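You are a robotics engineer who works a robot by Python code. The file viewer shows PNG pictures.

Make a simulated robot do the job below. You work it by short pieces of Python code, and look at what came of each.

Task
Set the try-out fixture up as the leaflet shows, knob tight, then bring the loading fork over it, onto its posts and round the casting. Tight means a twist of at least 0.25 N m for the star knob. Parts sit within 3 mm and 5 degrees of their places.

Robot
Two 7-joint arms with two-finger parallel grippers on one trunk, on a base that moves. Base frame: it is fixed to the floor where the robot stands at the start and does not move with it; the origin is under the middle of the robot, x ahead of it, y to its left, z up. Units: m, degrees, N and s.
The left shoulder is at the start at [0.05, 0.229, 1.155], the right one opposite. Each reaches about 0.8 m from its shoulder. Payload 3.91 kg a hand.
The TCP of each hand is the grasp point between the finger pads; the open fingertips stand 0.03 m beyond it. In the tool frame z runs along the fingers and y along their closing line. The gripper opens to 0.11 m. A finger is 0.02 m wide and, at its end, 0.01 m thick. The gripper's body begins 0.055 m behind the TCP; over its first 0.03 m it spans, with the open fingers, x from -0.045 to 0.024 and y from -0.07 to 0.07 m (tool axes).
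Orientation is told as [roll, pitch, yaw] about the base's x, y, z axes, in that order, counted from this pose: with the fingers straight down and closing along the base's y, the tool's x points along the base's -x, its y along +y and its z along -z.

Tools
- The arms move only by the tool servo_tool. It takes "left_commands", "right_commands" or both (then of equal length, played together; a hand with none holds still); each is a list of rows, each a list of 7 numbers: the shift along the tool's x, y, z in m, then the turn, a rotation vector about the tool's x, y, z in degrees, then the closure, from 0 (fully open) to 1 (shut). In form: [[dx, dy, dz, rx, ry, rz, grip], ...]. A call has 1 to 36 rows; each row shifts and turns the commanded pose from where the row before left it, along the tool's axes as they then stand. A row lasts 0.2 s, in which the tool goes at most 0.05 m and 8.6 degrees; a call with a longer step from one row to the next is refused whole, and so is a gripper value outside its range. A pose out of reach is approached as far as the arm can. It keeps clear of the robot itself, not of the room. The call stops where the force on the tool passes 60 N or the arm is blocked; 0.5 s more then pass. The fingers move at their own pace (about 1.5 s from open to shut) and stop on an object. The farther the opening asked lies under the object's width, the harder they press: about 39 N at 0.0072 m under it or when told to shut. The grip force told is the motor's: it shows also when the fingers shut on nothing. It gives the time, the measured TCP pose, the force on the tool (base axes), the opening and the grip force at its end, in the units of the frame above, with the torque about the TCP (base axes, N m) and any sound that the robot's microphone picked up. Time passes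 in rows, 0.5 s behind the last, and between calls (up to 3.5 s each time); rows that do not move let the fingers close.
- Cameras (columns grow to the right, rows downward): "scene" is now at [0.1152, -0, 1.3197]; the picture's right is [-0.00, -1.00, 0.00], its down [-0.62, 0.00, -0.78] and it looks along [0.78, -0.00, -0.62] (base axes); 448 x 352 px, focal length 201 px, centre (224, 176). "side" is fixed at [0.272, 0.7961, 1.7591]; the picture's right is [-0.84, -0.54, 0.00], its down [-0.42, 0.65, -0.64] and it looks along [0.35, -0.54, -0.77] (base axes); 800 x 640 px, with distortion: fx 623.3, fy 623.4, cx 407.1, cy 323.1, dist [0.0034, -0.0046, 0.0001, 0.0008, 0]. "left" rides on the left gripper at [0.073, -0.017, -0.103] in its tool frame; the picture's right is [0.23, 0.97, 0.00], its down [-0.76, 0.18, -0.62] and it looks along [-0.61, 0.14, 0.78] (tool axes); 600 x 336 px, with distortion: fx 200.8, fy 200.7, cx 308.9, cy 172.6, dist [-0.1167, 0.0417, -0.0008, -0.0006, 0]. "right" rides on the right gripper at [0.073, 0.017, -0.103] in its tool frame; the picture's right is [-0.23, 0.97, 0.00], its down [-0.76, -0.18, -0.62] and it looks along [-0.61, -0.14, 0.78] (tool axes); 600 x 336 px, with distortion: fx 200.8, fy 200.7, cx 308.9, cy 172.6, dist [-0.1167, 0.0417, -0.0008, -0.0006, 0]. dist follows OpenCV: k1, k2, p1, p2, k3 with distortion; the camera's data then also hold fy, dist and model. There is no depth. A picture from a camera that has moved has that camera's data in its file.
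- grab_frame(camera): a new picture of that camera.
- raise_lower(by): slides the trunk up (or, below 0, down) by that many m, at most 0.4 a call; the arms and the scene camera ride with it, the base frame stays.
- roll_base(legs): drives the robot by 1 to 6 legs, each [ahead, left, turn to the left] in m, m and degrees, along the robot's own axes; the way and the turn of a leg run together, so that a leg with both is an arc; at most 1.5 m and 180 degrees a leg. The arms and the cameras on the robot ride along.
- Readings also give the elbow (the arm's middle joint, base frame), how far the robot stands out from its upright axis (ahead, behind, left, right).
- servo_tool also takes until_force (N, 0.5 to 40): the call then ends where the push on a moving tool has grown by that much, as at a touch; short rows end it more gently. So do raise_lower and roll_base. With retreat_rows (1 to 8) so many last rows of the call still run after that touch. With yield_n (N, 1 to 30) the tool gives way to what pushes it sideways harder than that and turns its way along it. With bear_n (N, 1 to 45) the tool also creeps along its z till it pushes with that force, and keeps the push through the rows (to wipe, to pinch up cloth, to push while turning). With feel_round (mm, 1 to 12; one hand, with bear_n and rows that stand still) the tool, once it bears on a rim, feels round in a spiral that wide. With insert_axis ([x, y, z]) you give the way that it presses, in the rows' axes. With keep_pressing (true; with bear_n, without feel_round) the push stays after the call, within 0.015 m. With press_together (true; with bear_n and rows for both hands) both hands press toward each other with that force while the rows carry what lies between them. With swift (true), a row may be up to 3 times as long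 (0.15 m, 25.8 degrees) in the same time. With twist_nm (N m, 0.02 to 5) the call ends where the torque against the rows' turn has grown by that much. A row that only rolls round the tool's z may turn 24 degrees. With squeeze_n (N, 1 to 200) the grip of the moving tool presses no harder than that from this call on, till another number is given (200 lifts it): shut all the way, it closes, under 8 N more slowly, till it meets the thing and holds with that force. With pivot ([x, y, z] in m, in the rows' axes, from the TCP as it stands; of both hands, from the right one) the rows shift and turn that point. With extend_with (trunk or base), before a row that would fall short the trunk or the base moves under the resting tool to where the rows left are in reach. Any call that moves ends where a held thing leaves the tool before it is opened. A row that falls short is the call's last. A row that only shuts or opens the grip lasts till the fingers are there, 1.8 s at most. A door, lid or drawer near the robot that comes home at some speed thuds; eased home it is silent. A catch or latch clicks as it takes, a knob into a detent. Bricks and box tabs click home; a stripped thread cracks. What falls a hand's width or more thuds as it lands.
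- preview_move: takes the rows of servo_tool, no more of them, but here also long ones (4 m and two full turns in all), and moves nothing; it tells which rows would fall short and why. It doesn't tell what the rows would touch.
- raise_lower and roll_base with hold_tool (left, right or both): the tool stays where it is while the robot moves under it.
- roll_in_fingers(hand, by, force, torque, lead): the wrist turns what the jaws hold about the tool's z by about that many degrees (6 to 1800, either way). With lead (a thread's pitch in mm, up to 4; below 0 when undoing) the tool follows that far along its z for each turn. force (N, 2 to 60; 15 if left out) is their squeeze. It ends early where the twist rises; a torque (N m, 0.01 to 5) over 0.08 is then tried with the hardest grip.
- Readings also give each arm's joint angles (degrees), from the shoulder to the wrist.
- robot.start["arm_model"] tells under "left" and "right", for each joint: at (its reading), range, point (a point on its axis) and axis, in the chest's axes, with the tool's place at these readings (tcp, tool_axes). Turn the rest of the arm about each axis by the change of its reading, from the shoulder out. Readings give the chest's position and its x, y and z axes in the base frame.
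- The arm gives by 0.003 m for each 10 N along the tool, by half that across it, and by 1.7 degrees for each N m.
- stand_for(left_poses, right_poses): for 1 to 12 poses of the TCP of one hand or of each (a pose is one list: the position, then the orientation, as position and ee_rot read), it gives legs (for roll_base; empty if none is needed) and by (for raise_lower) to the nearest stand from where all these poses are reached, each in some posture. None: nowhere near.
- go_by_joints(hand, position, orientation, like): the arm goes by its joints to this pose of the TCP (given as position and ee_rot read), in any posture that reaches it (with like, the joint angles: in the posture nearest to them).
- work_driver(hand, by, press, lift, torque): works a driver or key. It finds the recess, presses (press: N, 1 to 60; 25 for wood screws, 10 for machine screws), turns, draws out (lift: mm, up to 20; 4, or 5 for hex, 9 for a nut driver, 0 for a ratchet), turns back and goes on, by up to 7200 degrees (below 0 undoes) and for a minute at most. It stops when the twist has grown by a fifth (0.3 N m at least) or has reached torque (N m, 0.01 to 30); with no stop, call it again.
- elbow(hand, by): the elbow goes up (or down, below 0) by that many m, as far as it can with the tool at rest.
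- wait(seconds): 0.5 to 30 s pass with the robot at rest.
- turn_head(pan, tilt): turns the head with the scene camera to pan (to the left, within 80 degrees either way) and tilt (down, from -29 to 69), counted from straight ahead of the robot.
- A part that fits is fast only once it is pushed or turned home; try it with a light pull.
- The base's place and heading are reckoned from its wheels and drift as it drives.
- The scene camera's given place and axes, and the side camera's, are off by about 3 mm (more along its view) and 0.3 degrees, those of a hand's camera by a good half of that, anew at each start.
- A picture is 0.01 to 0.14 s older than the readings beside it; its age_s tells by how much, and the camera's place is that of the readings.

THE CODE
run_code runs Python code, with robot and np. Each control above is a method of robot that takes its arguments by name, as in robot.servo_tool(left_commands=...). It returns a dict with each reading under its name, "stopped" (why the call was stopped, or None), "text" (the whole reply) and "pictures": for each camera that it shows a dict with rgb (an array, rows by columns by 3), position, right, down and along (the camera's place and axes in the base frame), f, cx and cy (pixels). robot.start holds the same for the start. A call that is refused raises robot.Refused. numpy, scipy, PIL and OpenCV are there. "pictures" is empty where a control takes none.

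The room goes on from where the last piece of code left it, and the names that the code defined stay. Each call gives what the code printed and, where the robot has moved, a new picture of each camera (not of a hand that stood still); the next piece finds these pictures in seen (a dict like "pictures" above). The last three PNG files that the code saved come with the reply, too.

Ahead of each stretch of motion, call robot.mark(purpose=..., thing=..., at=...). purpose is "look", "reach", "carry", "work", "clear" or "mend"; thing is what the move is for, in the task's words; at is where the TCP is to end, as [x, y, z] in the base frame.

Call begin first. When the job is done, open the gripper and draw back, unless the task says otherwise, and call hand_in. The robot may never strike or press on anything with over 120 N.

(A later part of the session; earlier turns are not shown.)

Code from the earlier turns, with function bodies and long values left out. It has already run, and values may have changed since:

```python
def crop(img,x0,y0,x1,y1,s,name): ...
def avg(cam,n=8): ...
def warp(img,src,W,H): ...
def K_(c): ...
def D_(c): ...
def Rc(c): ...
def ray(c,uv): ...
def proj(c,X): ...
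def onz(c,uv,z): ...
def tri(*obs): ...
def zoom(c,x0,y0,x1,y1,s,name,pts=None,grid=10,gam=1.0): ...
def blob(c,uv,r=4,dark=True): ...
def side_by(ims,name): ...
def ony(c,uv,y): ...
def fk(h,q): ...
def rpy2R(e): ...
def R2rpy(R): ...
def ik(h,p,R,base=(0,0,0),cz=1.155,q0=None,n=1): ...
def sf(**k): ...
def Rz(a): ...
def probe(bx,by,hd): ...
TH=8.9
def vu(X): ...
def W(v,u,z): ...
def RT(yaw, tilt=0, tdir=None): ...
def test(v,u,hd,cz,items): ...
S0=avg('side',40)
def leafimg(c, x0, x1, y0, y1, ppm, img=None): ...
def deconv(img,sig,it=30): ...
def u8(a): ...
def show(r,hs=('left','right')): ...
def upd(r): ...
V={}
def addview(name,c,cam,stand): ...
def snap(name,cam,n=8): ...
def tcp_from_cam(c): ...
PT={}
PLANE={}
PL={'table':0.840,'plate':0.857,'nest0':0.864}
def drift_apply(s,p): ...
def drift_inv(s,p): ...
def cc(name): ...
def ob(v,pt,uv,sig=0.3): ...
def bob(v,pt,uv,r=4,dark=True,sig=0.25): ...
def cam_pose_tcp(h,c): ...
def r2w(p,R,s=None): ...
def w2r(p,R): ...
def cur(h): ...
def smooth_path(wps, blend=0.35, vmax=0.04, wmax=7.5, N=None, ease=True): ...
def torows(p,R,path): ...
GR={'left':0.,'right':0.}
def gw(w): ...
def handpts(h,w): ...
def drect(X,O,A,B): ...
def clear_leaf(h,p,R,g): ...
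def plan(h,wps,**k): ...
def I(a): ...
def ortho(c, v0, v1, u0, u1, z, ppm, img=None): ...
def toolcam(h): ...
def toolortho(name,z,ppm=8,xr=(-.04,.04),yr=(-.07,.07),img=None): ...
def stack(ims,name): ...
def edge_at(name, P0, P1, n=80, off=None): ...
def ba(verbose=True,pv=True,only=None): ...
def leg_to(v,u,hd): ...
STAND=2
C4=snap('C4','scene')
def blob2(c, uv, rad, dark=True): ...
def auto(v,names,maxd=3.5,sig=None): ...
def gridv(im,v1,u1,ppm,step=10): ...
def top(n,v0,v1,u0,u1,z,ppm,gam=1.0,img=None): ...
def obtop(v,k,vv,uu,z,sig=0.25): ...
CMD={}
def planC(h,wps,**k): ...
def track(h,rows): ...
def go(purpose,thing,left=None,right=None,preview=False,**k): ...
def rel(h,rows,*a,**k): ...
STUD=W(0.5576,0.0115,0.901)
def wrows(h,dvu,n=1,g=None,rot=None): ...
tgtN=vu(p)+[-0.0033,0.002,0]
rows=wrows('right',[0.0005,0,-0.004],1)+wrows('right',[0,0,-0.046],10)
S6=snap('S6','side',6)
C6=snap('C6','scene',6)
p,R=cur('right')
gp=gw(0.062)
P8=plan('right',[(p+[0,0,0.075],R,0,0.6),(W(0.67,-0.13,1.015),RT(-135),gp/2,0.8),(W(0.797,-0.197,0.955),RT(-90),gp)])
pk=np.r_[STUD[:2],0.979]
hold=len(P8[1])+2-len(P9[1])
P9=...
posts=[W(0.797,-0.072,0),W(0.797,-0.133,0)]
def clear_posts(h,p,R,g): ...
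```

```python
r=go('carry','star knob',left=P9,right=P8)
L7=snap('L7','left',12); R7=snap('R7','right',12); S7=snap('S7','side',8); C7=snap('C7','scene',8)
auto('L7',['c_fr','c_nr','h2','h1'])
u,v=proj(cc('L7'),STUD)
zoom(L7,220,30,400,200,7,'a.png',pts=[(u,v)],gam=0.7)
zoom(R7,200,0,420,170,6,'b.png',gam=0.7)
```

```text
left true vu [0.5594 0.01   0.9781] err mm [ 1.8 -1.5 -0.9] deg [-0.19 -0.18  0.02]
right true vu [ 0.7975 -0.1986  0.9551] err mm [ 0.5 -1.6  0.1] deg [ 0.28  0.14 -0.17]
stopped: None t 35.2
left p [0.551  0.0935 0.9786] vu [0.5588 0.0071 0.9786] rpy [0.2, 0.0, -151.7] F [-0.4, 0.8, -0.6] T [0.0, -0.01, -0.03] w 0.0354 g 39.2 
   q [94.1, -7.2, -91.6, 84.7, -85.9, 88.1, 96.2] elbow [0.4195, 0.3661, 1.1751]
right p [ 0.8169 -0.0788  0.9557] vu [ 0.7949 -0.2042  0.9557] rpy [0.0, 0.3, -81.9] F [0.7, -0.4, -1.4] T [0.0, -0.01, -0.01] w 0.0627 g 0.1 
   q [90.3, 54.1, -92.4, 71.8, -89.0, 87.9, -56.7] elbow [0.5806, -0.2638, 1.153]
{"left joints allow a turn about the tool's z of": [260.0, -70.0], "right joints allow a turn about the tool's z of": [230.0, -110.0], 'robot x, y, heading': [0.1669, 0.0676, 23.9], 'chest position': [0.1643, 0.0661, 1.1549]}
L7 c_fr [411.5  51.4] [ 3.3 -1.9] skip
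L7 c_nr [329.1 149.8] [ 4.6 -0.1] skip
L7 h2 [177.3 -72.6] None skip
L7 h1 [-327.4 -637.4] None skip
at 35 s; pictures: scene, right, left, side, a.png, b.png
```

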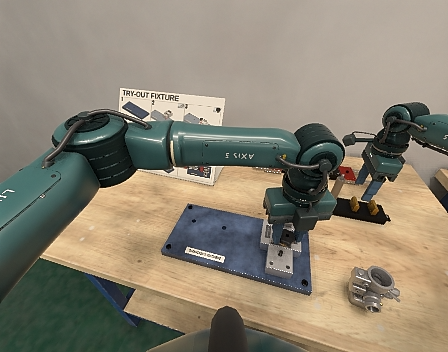

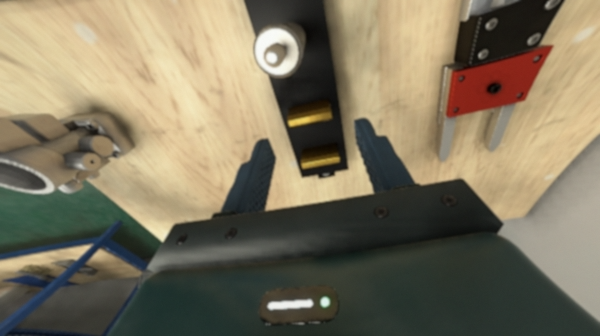

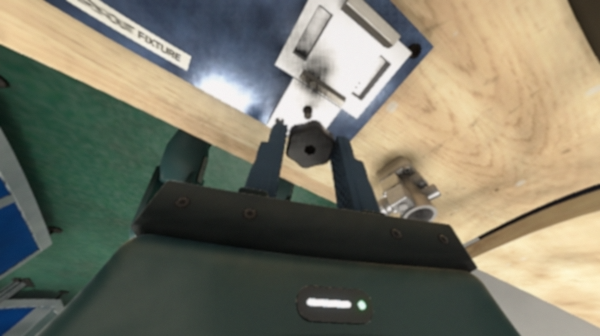

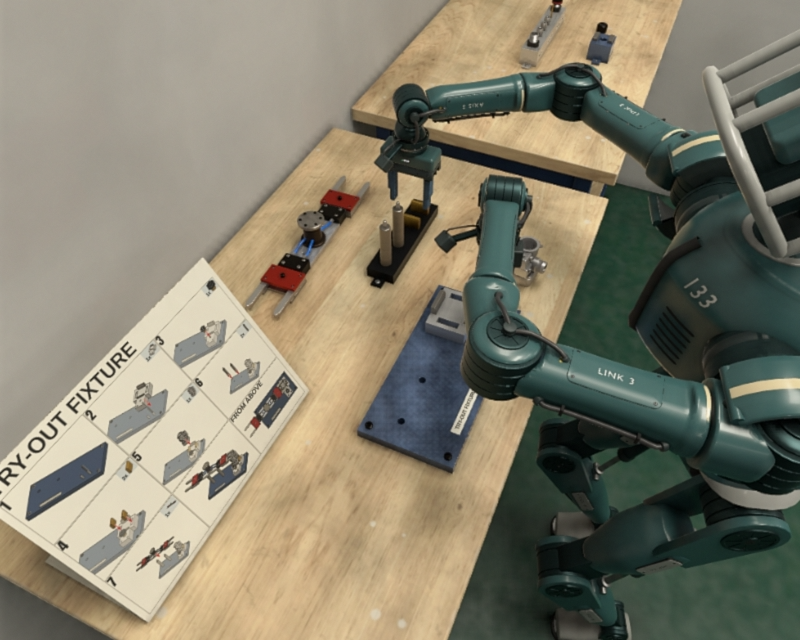

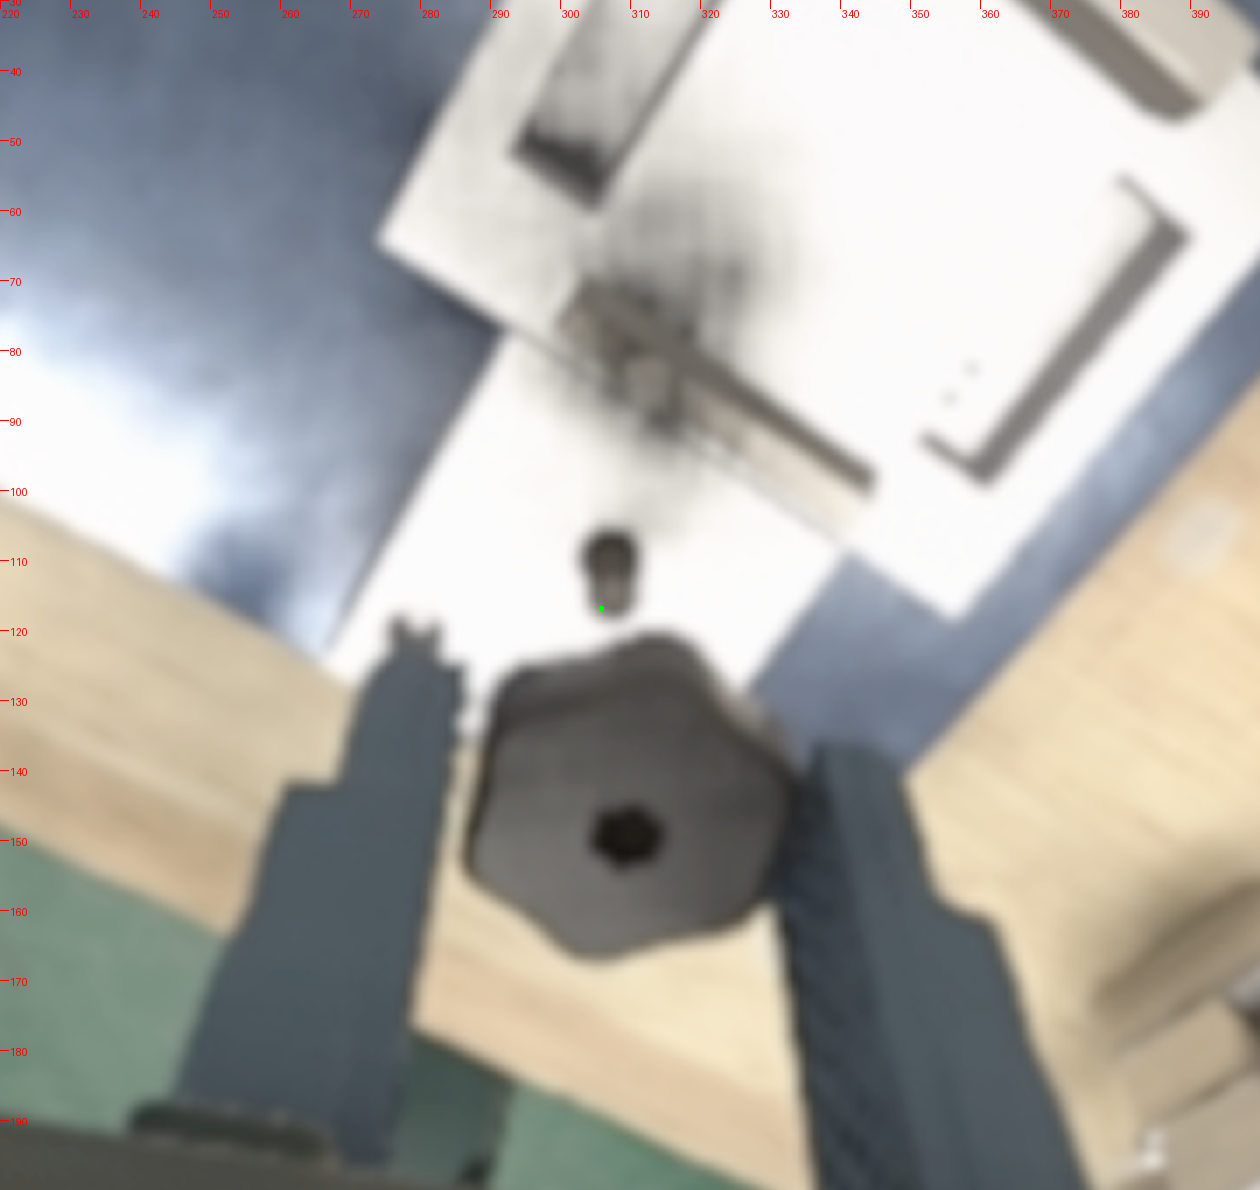

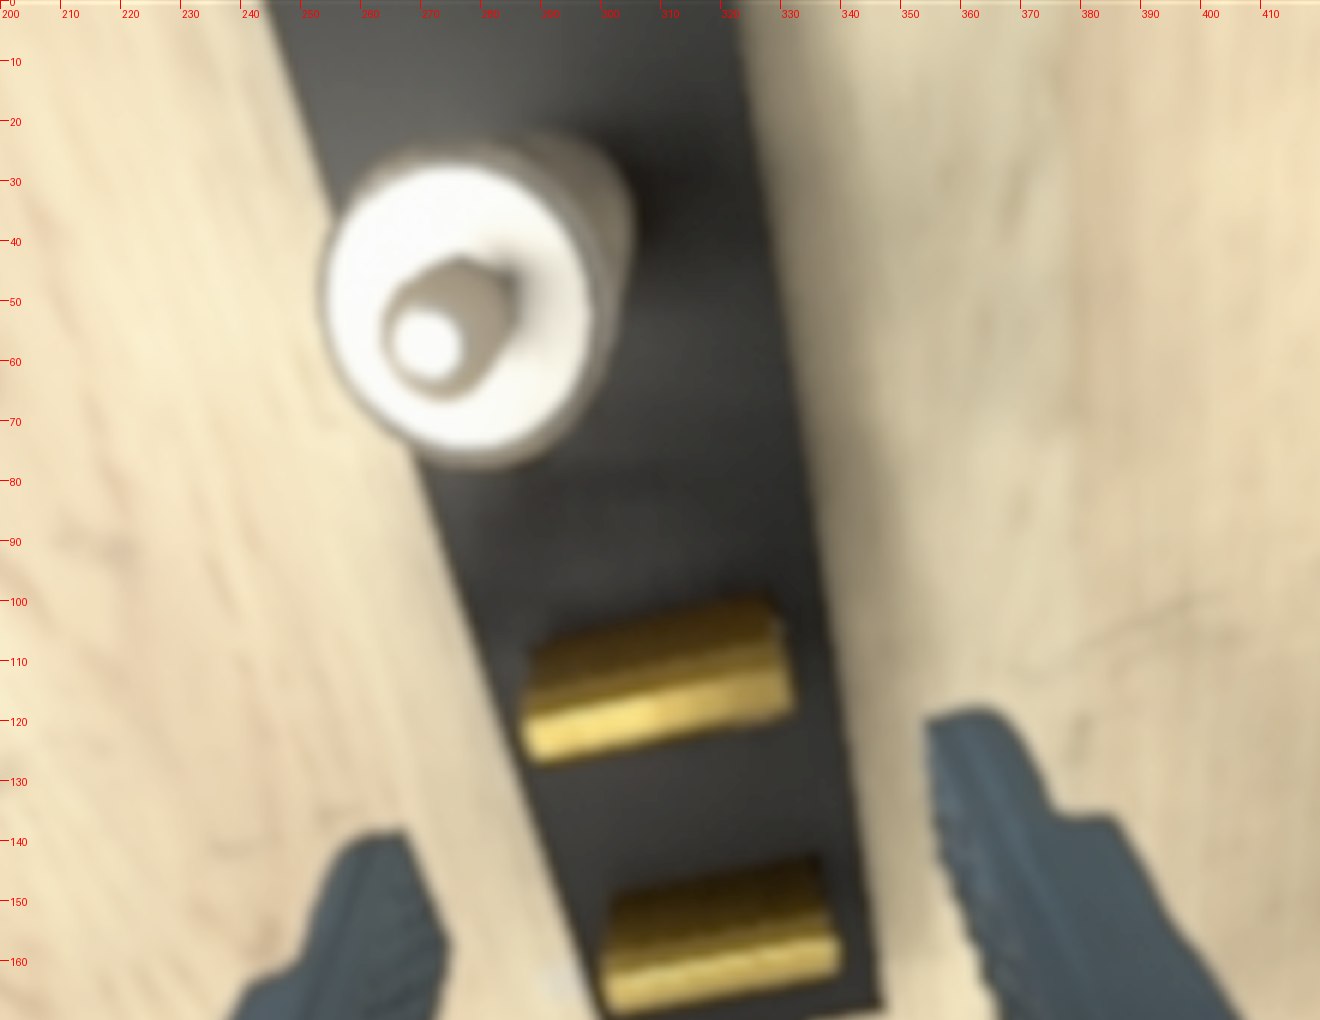

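```python
ob('L7','sp4',(391.5,106.5),0.5); ob('L7','stud_top',(307.2,115.0),0.4)
PL['nest']=0.888
for k in ('N_stud','N_bl','N_br','N_L','N_R'): PLANE[k]='nest'
ob('L7','N_stud',(307,109.7),0.3); ob('L7','N_bl',(273.3,64.3),0.5); ob('L7','N_br',(356.6,118.8),0.5)
auto('C7',['c_nr','c_nl','c_fl','h1','h2']); auto('C6',['c_nr','c_nl','c_fl','h1','h2']); auto('R6',['c_fr','h1','h2'],sig=0.5)
for k,s,c_ in (('N_L',(493.8,330.6),(270.7,262.3)),('N_R',(500.2,316.6),(287.4,266.3))):
    ob('S6',k,blob2(S6,s,2.2),0.3); ob('C6',k,blob2(C6,c_,2),0.4)
ob('S6','N_stud',(483.4,319.3),0.5); ob('C6','N_stud',(279.6,254),0.5)
ba(only=['L7','R6','C6'])
for k in ('stud_top','N_stud','N_bl','N_br','N_L','N_R'): print(k,vu(PT[k]))
print(vu(onz(cc('L7'),(307.2,115.0),0.9)),vu(onz(cc('L7'),(307,109.7),PL['nest'])))
side_by([top('L7',0.53,0.66,-0.05,0.07,PL['nest'],6,gam=2),top('R6',0.53,0.66,-0.05,0.07,PL['nest'],6)],'a.png')
side_by([top('L7',0.54,0.575,-0.005,0.03,0.900,16),toolortho('L7',0.0175,14,(-.02,.02),(-.02,.02))],'b.png')
```

```text
C7 c_nr [304.  282.1] [0.3 0.1] 
C7 c_nl [168.2 246. ] [-0.   0.1] 
C7 c_fl [189.9 206.6] [-0.1  0.1] 
C7 h1 [193.4 220.4] [0.1 0.1] 
C7 h2 [223.6 227.3] [-0.1  0. ] 
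C6 c_nr [304.  282.3] [0.2 0.2] 
C6 c_nl [168.2 246.2] [-0.   0.2] 
C6 c_fl [189.8 206.7] [-0. -0.] 
C6 h1 [193.3 220.6] [0.1 0.1] 
C6 h2 [223.6 227.5] [0.  0.2] 
R6 c_fr [391.1  14.9] None skip
R6 h1 [ 62.9 170. ] [0.3 0.7] 
R6 h2 [140.7 151.7] [0.5 0.9] 
chi2 156.2 n 290
side [-0.1 -0.7 -0.4] [0.11 0.18 0.06] scene [-0.5 -0.3 -0.7] [-0.1   0.06  0.03] left [-0.  -0.1 -2.8] [-0.04  0.04  0.13] right [-2.2 -0.3 -1. ] [-0.31 -0.04 -0.02]
drift 1 [ 0.4 -4.5] -0.46
drift 2 [-0.4  3. ] 0.64
{'table': 0.8393, 'plate': 0.8594, 'nest0': 0.8679, 'screw': 0.861, 'nest': 0.8881}
C6 8 rms 0.77 [('N_R', [3.0, 0.6])]
L7 5 rms 0.20 []
R6 2 rms 0.34 []
S6 3 rms 0.47 [('N_R', [-0.4, 0.9])]
stud_top [0.5589 0.0112 0.8992]
N_stud [0.5597 0.012  0.8881]
N_bl [0.5794 0.0603 0.8881]
N_br [ 0.58   -0.0365  0.8881]
N_L [0.5322 0.0308 0.8881]
N_R [ 0.5331 -0.0126  0.8882]
[0.5593 0.0114 0.9   ] [0.5598 0.012  0.8881]
at 35 s; pictures: a.png, b.png
```

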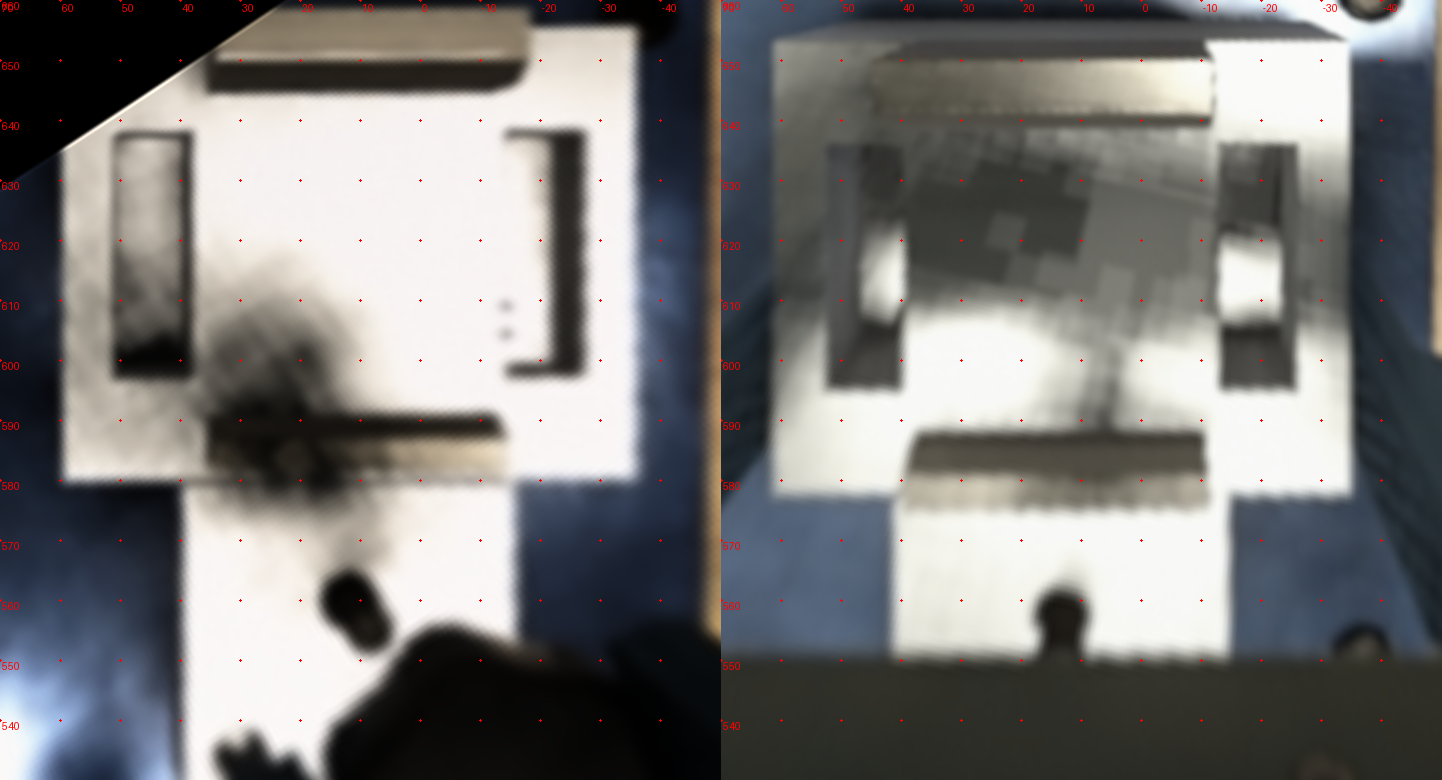

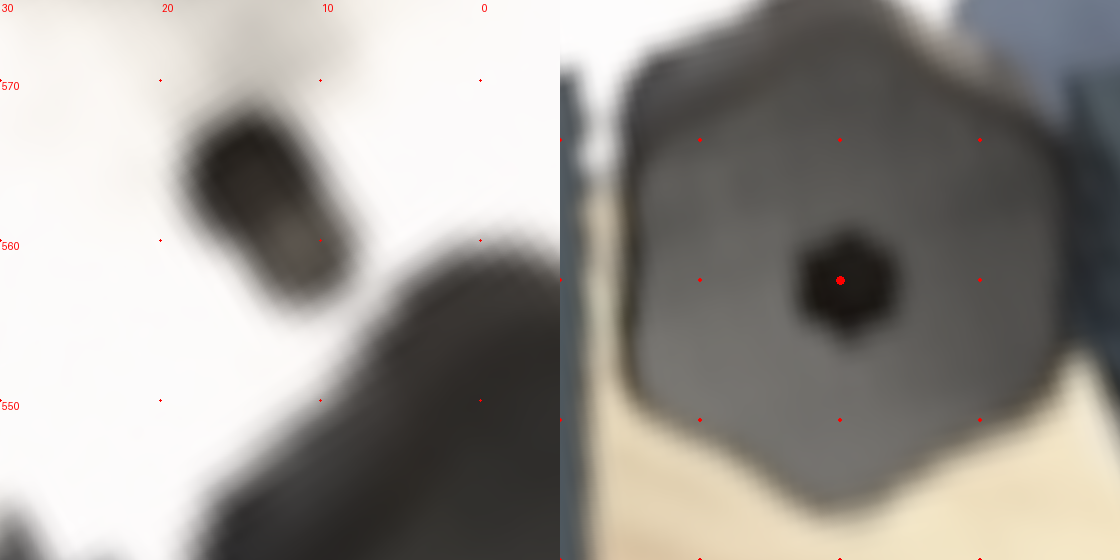

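```python
ob('C6','N_R',(287.4,266.3),0.4)
p,R=cur('left'); tgtK=vu(p)+[-0.0001,0.0019,0]; print(tgtK)
rows=wrows('left',[-0.0001,0.0019,-0.012],1)+wrows('left',[0,0,-0.012],1)+wrows('left',[0,0,-0.006],1)
r=rel('left',rows,'carry','star knob')
p,R=cur('left'); print((tgtK-vu(p))*1000)
L8=snap('L8','left',8); C8=snap('C8','scene',8)
side_by([top('L8',0.53,0.66,-0.05,0.07,PL['nest'],6,gam=2),zoom(C8,255,215,310,280,12,None,gam=0.7)],'a.png')
```

```text
[0.5595 0.0118 0.9781]
left true vu [0.5574 0.0123 0.9475] rpy rel [   0.25   -0.04 -160.13]
stopped: None t 36.1
left p [0.5495 0.0958 0.9496] vu [0.5577 0.0096 0.9496] rpy [0.2, 0.0, -151.8] F [0.3, 0.5, -0.7] T [0.0, 0.0, 0.0] w 0.0354 g 39.4 
   q [91.4, -6.8, -94.3, 85.4, -88.3, 85.5, 96.5] elbow [0.4203, 0.3677, 1.1603]
{"left joints allow a turn about the tool's z of": [260.0, -80.0], 'robot x, y, heading': [0.1669, 0.0676, 23.8], 'chest position': [0.1643, 0.0661, 1.1549]}
[ 2.0369 -0.4529 30.6197]
at 36 s; pictures: scene, left, side, a.png
```

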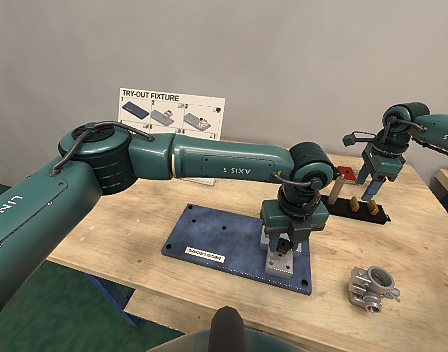

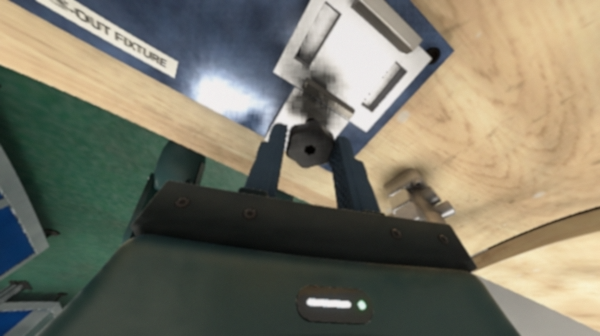

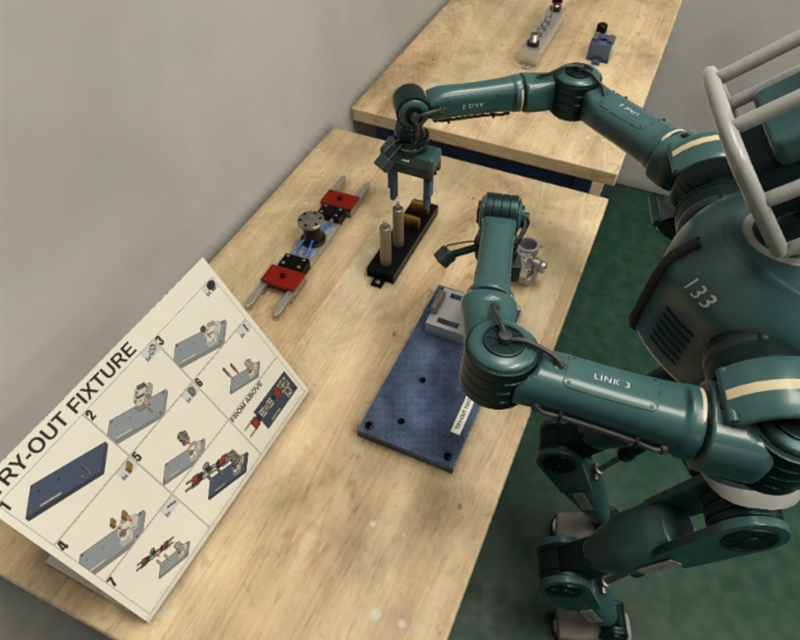

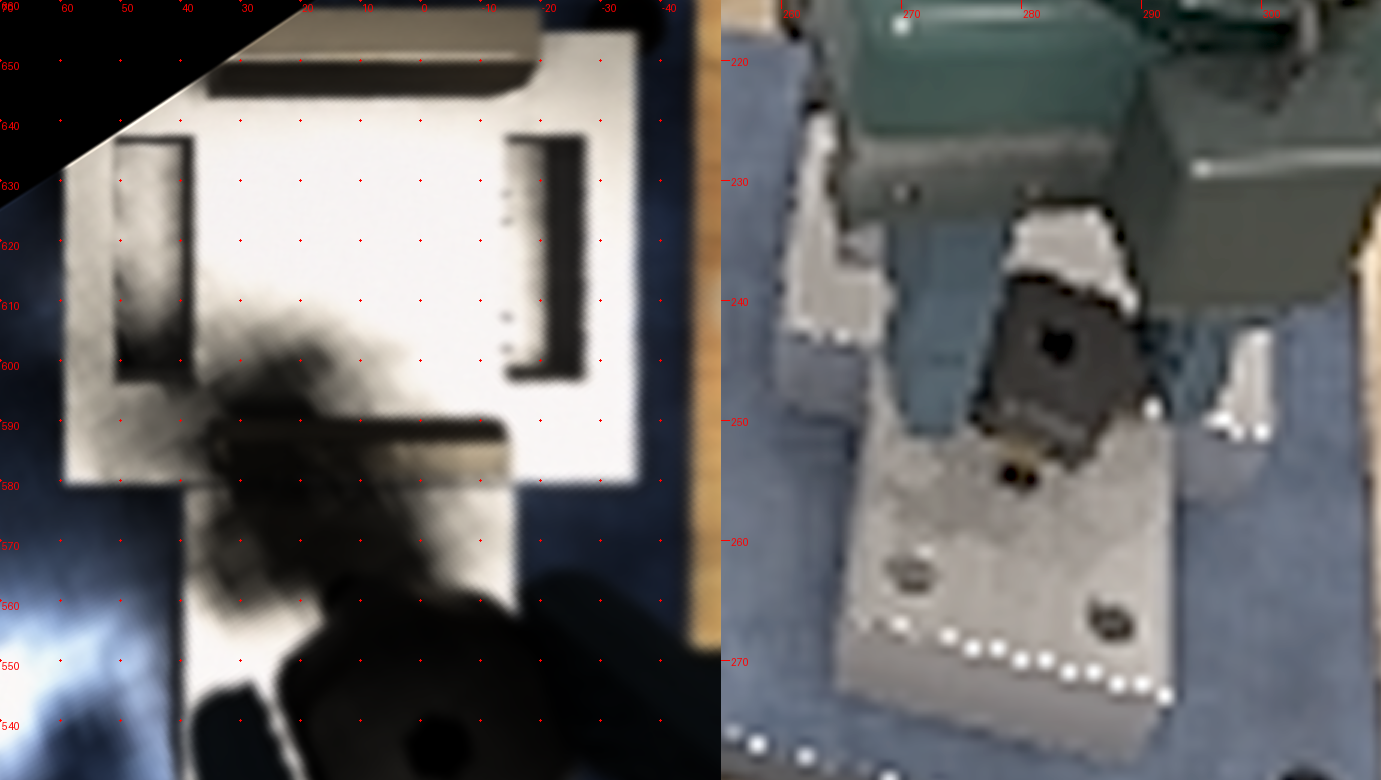

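```python
rows=wrows('left',[0.0014,-0.0005,-0.002],1)+wrows('left',[0,0,-0.015],6)
r=rel('left',rows,'carry','star knob',until_force=3)
```

```text
left true vu [0.5587 0.0117 0.9409] rpy rel [   0.21   -0.07 -160.12]
stopped: stopped in row 5 (left hand): the force on the tool changed by as much as was asked; the commanded pose now lies on the row's line, as far along as the tool got t 37.6
left p [0.5501 0.0956 0.9423] vu [0.5583 0.0093 0.9423] rpy [0.3, 0.0, -151.8] F [0.3, -0.7, 0.2] T [-0.03, 0.0, 0.03] w 0.0354 g 38.9 
   q [90.7, -7.0, -94.9, 84.9, -88.8, 84.8, 96.2] elbow [0.4216, 0.367, 1.1584]
{"left joints allow a turn about the tool's z of": [260.0, -80.0], 'robot x, y, heading': [0.1669, 0.0676, 23.8], 'chest position': [0.1643, 0.0661, 1.1549], 'stopped in row 5 (left hand)': "the force on the tool changed by as much as was asked; the commanded pose now lies on the row's line, as far along as the tool got"}
at 38 s; pictures: scene, left, side
```

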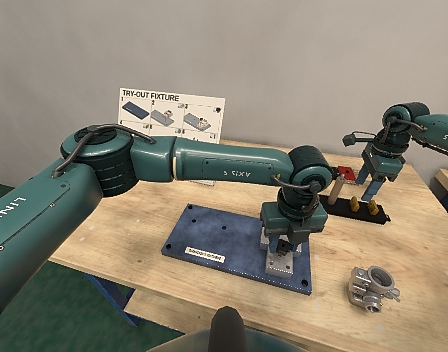

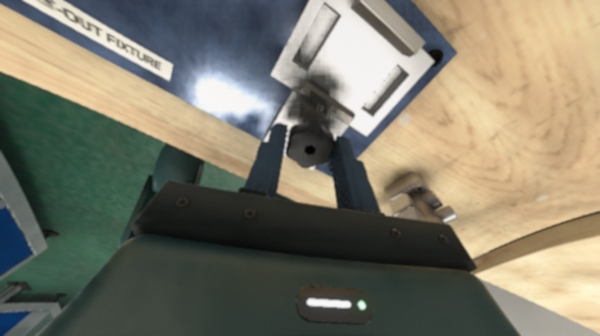

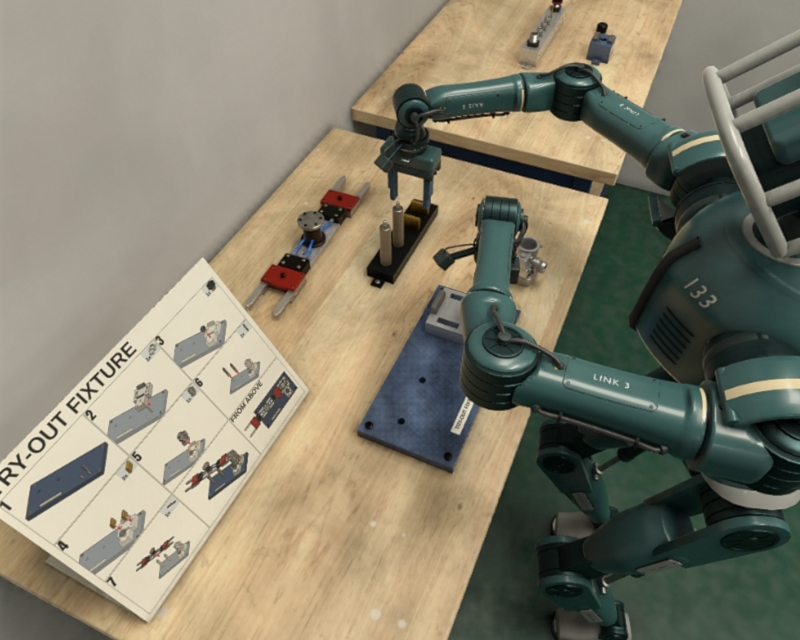

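```python
rows=[[0,0,0,0,0,a,1] for a in [8,16]+[20]*10+[12,4]]
r=rel('left',rows,'work','star knob',bear_n=5,twist_nm=0.25)
print(r['text'][-600:])
```

```text
left true vu [0.5591 0.0109 0.9331] rpy rel [ -0.08  -0.1  -39.88]
stopped: None t 40.7
left p [0.5504 0.0944 0.9347] vu [0.5584 0.0081 0.9347] rpy [-0.1, 0.0, -31.6] F [0.4, -2.5, 4.4] T [0.08, 0.11, 0.02] w 0.0354 g 38.7 
   q [89.8, -7.3, -95.4, 84.5, -89.7, 84.6, -143.6] elbow [0.421, 0.3649, 1.1544]
{"left joints allow a turn about the tool's z of": [20.0, -310.0], 'robot x, y, heading': [0.1669, 0.0676, 23.8], 'chest position': [0.1646, 0.0664, 1.1557]}
e_rot: [0.0, 0.3, -82.0]
right_wrist_force: [-0.9, 0.0, 0.3]
right_torque: [0.02, 0.0, 0.02]
right_gripper_width: 0.0627
right_grasp_force: 0.0
right_joint angles: [90.3, 54.2, -92.4, 71.8, -89.0, 87.9, -56.7]
right_elbow: [0.5806, -0.2638, 1.153]
left joints allow a turn about the tool's z of: [20.0, -310.0]
trunk travel left (down, up): [-0.375, 0.128]
robot x, y, heading: [0.1669, 0.0676, 23.8]
stands out: [0.6, 0.295, 0.295, 0.528]
chest position: [0.1646, 0.0664, 1.1557]
chest axes: [[0.9153, 0.4027, 0.0003], [-0.4027, 0.9153, 0.0002], [-0.0002, -0.0003, 1.0]]
head pan, tilt: [-0.1, 38.6]
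at 41 s; pictures: scene, left, side
```

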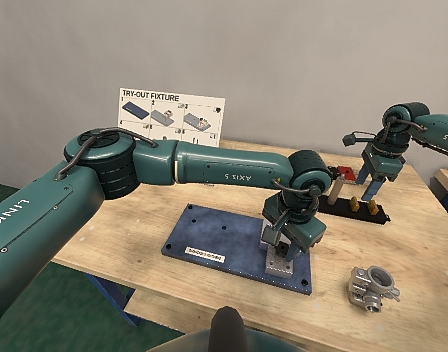

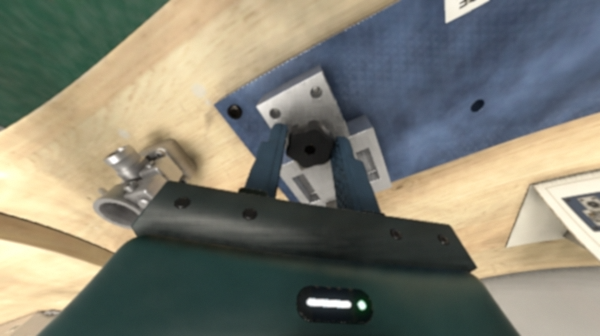

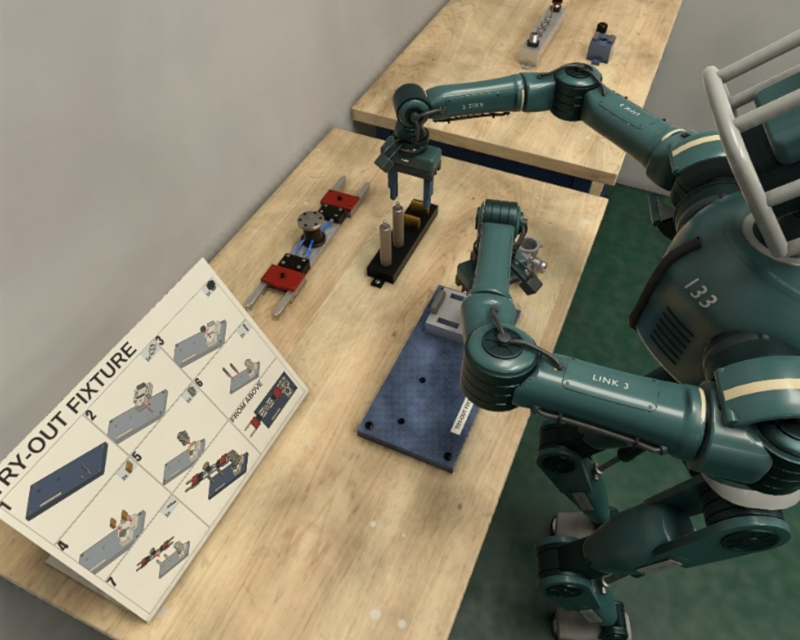

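```python
L9=snap('L9','left',6)
print('knob hole px',blob2(L9,(309.5,149.5),5),blob2(L7,(309.5,149.5),5))
p,R=cur('left'); robot.mark(purpose='work',thing='star knob',at=[float(a) for a in drift_inv(STAND,p-[0,0,0.0023])])
r=upd(robot.roll_in_fingers(hand='left',by=1440,force=15,torque=0.4,lead=1.0)); print(r['text'])
p,R=cur('left'); print(vu(p),R2rpy(Rz(-TH)@R))
```

```text
knob hole px [309.5672 149.4437] [309.7629 149.4002]
time: 100.0
left_position: [0.5518, 0.0948, 0.9308]
left_ee_rot: [-0.2, -0.1, -32.7]
left_wrist_force: [0.8, -0.4, 0.0]
left_mean force: [-0.06, -0.26, 0.01]
left_torque: [-0.01, 0.01, 0.01]
left_gripper_width: 0.0553
left_grasp_force: 0.0
left_joint angles: [89.8, -7.3, -96.0, 84.5, -89.5, 83.9, -144.7]
left_elbow: [0.421, 0.3649, 1.1544]
right_position: [0.8168, -0.0789, 0.9557]
right_ee_rot: [0.0, 0.3, -82.0]
right_wrist_force: [0.7, -0.2, -0.1]
right_mean force: [0.07, 0.03, -0.21]
right_torque: [0.01, -0.03, 0.03]
right_gripper_width: 0.0627
right_grasp_force: 0.0
right_joint angles: [90.3, 54.2, -92.4, 71.8, -89.0, 87.9, -56.7]
right_elbow: [0.5806, -0.2638, 1.153]
trunk travel left (down, up): [-0.375, 0.128]
robot x, y, heading: [0.1669, 0.0676, 23.8]
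stands out: [0.6, 0.295, 0.295, 0.528]
chest position: [0.1647, 0.0666, 1.1557]
chest axes: [[0.9153, 0.4027, 0.0], [-0.4027, 0.9153, 0.0], [0.0, 0.0, 1.0]]
head pan, tilt: [-0.1, 38.6]
fingers rolled: 900.0
strokes: 6
[0.5595 0.012  0.9295] [ -0.1294  -0.0526 -41.0191]
at 100 s; pictures: scene, left, side
```

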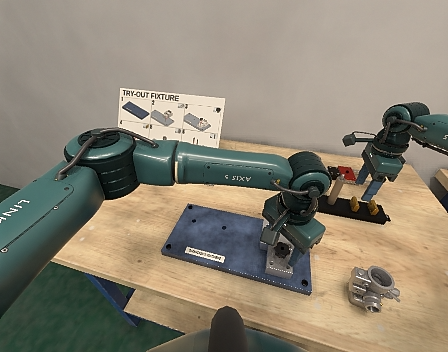

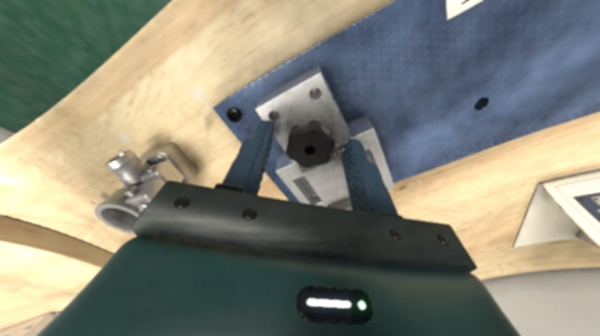

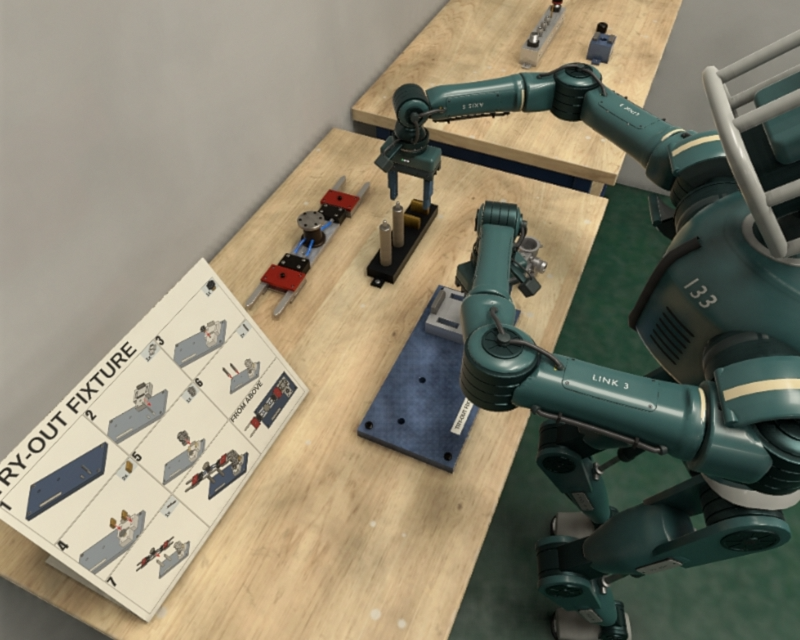

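```python
print(r['stopped'],[k for k in r if not k.startswith(('left','right'))])
L10=snap('L10','left',10); C10=snap('C10','scene',10)
def knobz(n,uv):
    b=blob2(V[n],uv,5); o,d=ray(cc(n),b); t=((STUD+W(0.0008,0,0))[:2]-o[:2])@d[:2]/(d[:2]@d[:2]); return b,vu(o+t*d)
print(knobz('L9',(309.5,149.5)),knobz('L10',(309.5,149.5)))
side_by([zoom(L9,260,100,360,190,7,None,gam=0.7),zoom(L10,260,100,360,190,7,None,gam=0.7)],'a.png')
zoom(C10,255,225,310,280,14,'b.png',gam=0.7)
```

```text
None ['stopped', 'text', 'time', 'trunk travel left (down, up)', 'robot x, y, heading', 'stands out', 'chest position', 'chest axes', 'head pan, tilt', 'fingers rolled', 'strokes', 'pictures']
(array([309.5672, 149.4437]), array([0.5585, 0.0116, 0.9177])) (array([309.4615, 149.7104]), array([0.559 , 0.0126, 0.9141]))
at 100 s; pictures: a.png, b.png
```

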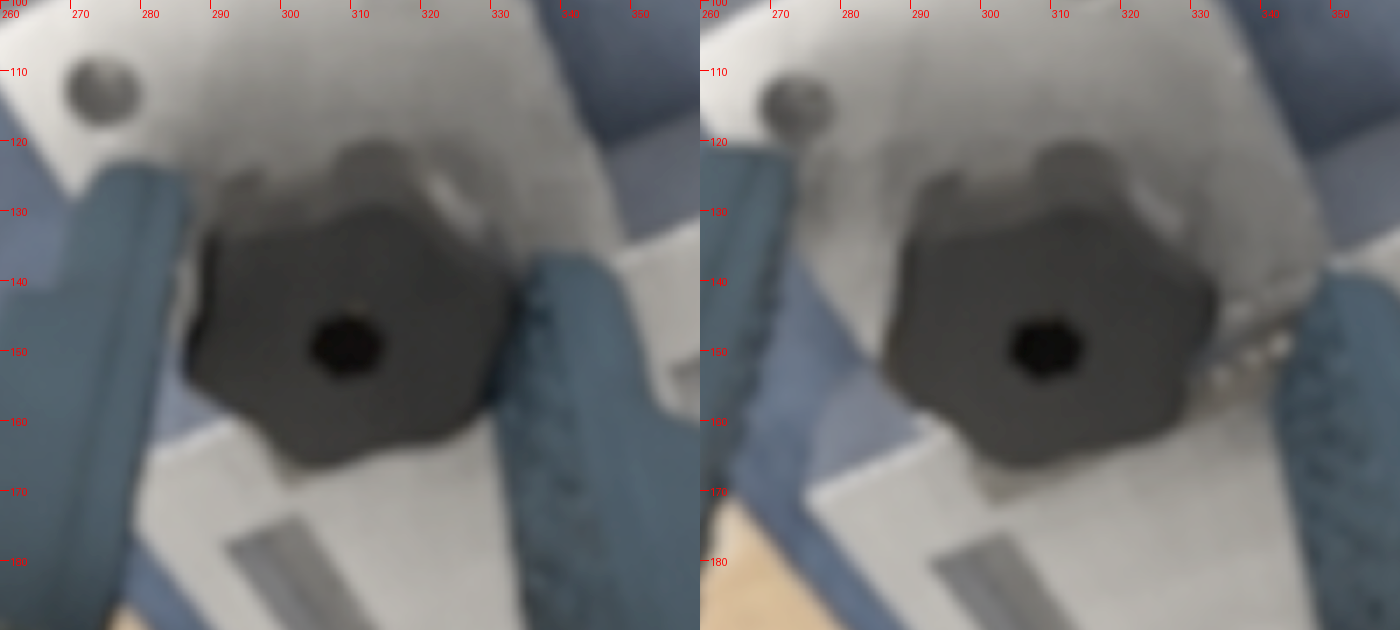

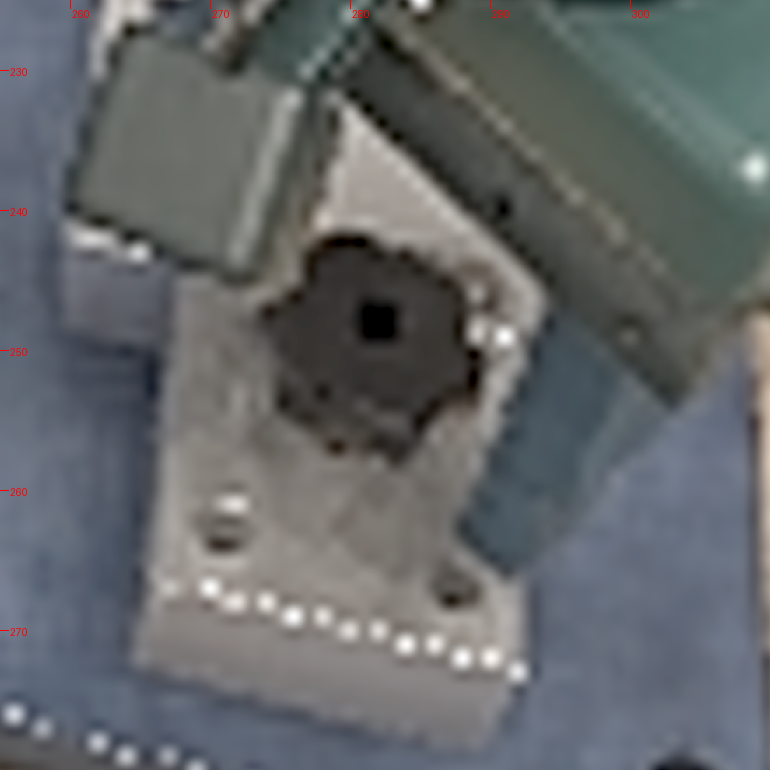

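```python
p,R=cur('left'); robot.mark(purpose='work',thing='star knob',at=[float(a) for a in drift_inv(STAND,p-[0,0,0.001])])
r=upd(robot.roll_in_fingers(hand='left',by=720,force=15,torque=0.4,lead=1.25)); print(r['text'])
p,R=cur('left'); print(vu(p),R2rpy(Rz(-TH)@R))
L11=snap('L11','left',8); print(knobz('L11',(309.5,149.5)))
```

```text
time: 152.2
left_position: [0.5503, 0.0945, 0.9308]
left_ee_rot: [-0.3, 0.2, 137.8]
left_wrist_force: [-0.2, 0.0, 0.0]
left_mean force: [0.2, 0.19, -0.14]
left_torque: [0.0, -0.02, 0.03]
left_gripper_width: 0.0559
left_grasp_force: 0.2
left_joint angles: [90.2, -7.4, -96.5, 84.6, -89.6, 83.5, 26.0]
left_elbow: [0.4189, 0.3646, 1.1535]
right_position: [0.8168, -0.0789, 0.9558]
right_ee_rot: [0.0, 0.3, -82.0]
right_wrist_force: [-0.7, -0.2, -0.3]
right_mean force: [-0.11, 0.05, -0.14]
right_torque: [0.02, -0.01, -0.05]
right_gripper_width: 0.0627
right_grasp_force: 0.1
right_joint angles: [90.3, 54.2, -92.4, 71.8, -89.0, 87.9, -56.7]
right_elbow: [0.5806, -0.2638, 1.153]
trunk travel left (down, up): [-0.375, 0.128]
robot x, y, heading: [0.1669, 0.0676, 23.8]
stands out: [0.6, 0.295, 0.295, 0.528]
chest position: [0.1647, 0.0666, 1.1557]
chest axes: [[0.9153, 0.4027, 0.0], [-0.4027, 0.9153, 0.0], [0.0, 0.0, 1.0]]
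head pan, tilt: [-0.1, 38.6]
fingers rolled: 388.0
strokes: 6
stopped: the twist at the wrist rose to the torque asked for
[0.5587 0.0107 0.9302] [ -0.3956   0.3066 129.4831]
(array([309.1197, 149.7383]), array([0.5581, 0.0111, 0.9123]))
at 152 s; pictures: scene, left, side
```

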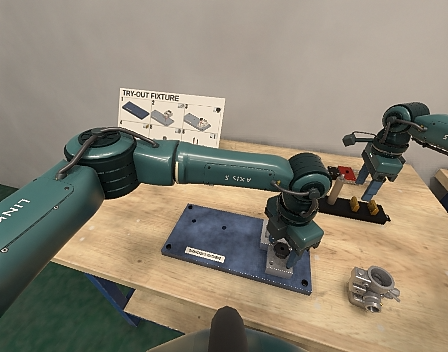

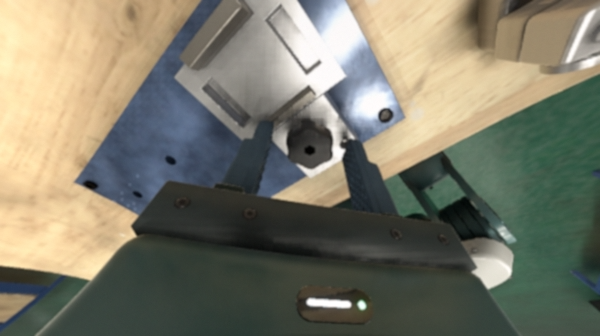

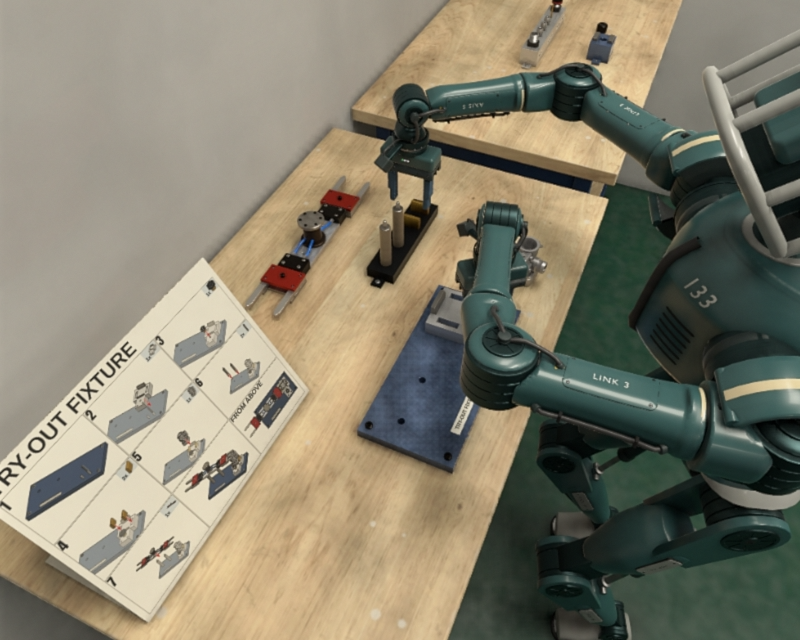

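```python
S11=snap('S11','side',10); R11=snap('R11','right',12)
ims=[]
for z in (0.887,):
    for n in ('R11','S0','C4'):
        ims.append(top(n,0.76,0.835,-0.275,-0.175,z,6,gam=0.6))
side_by(ims,'a.png')
side_by([zoom(S0,395,192,440,235,14,None,gam=0.6,grid=5),zoom(C4,340,190,390,222,14,None,gam=0.6,grid=5)],'b.png')
zoom(R11,275,90,355,180,11,'c.png',gam=0.6,grid=5)
```

```text
at 152 s; pictures: a.png, b.png, c.png
```

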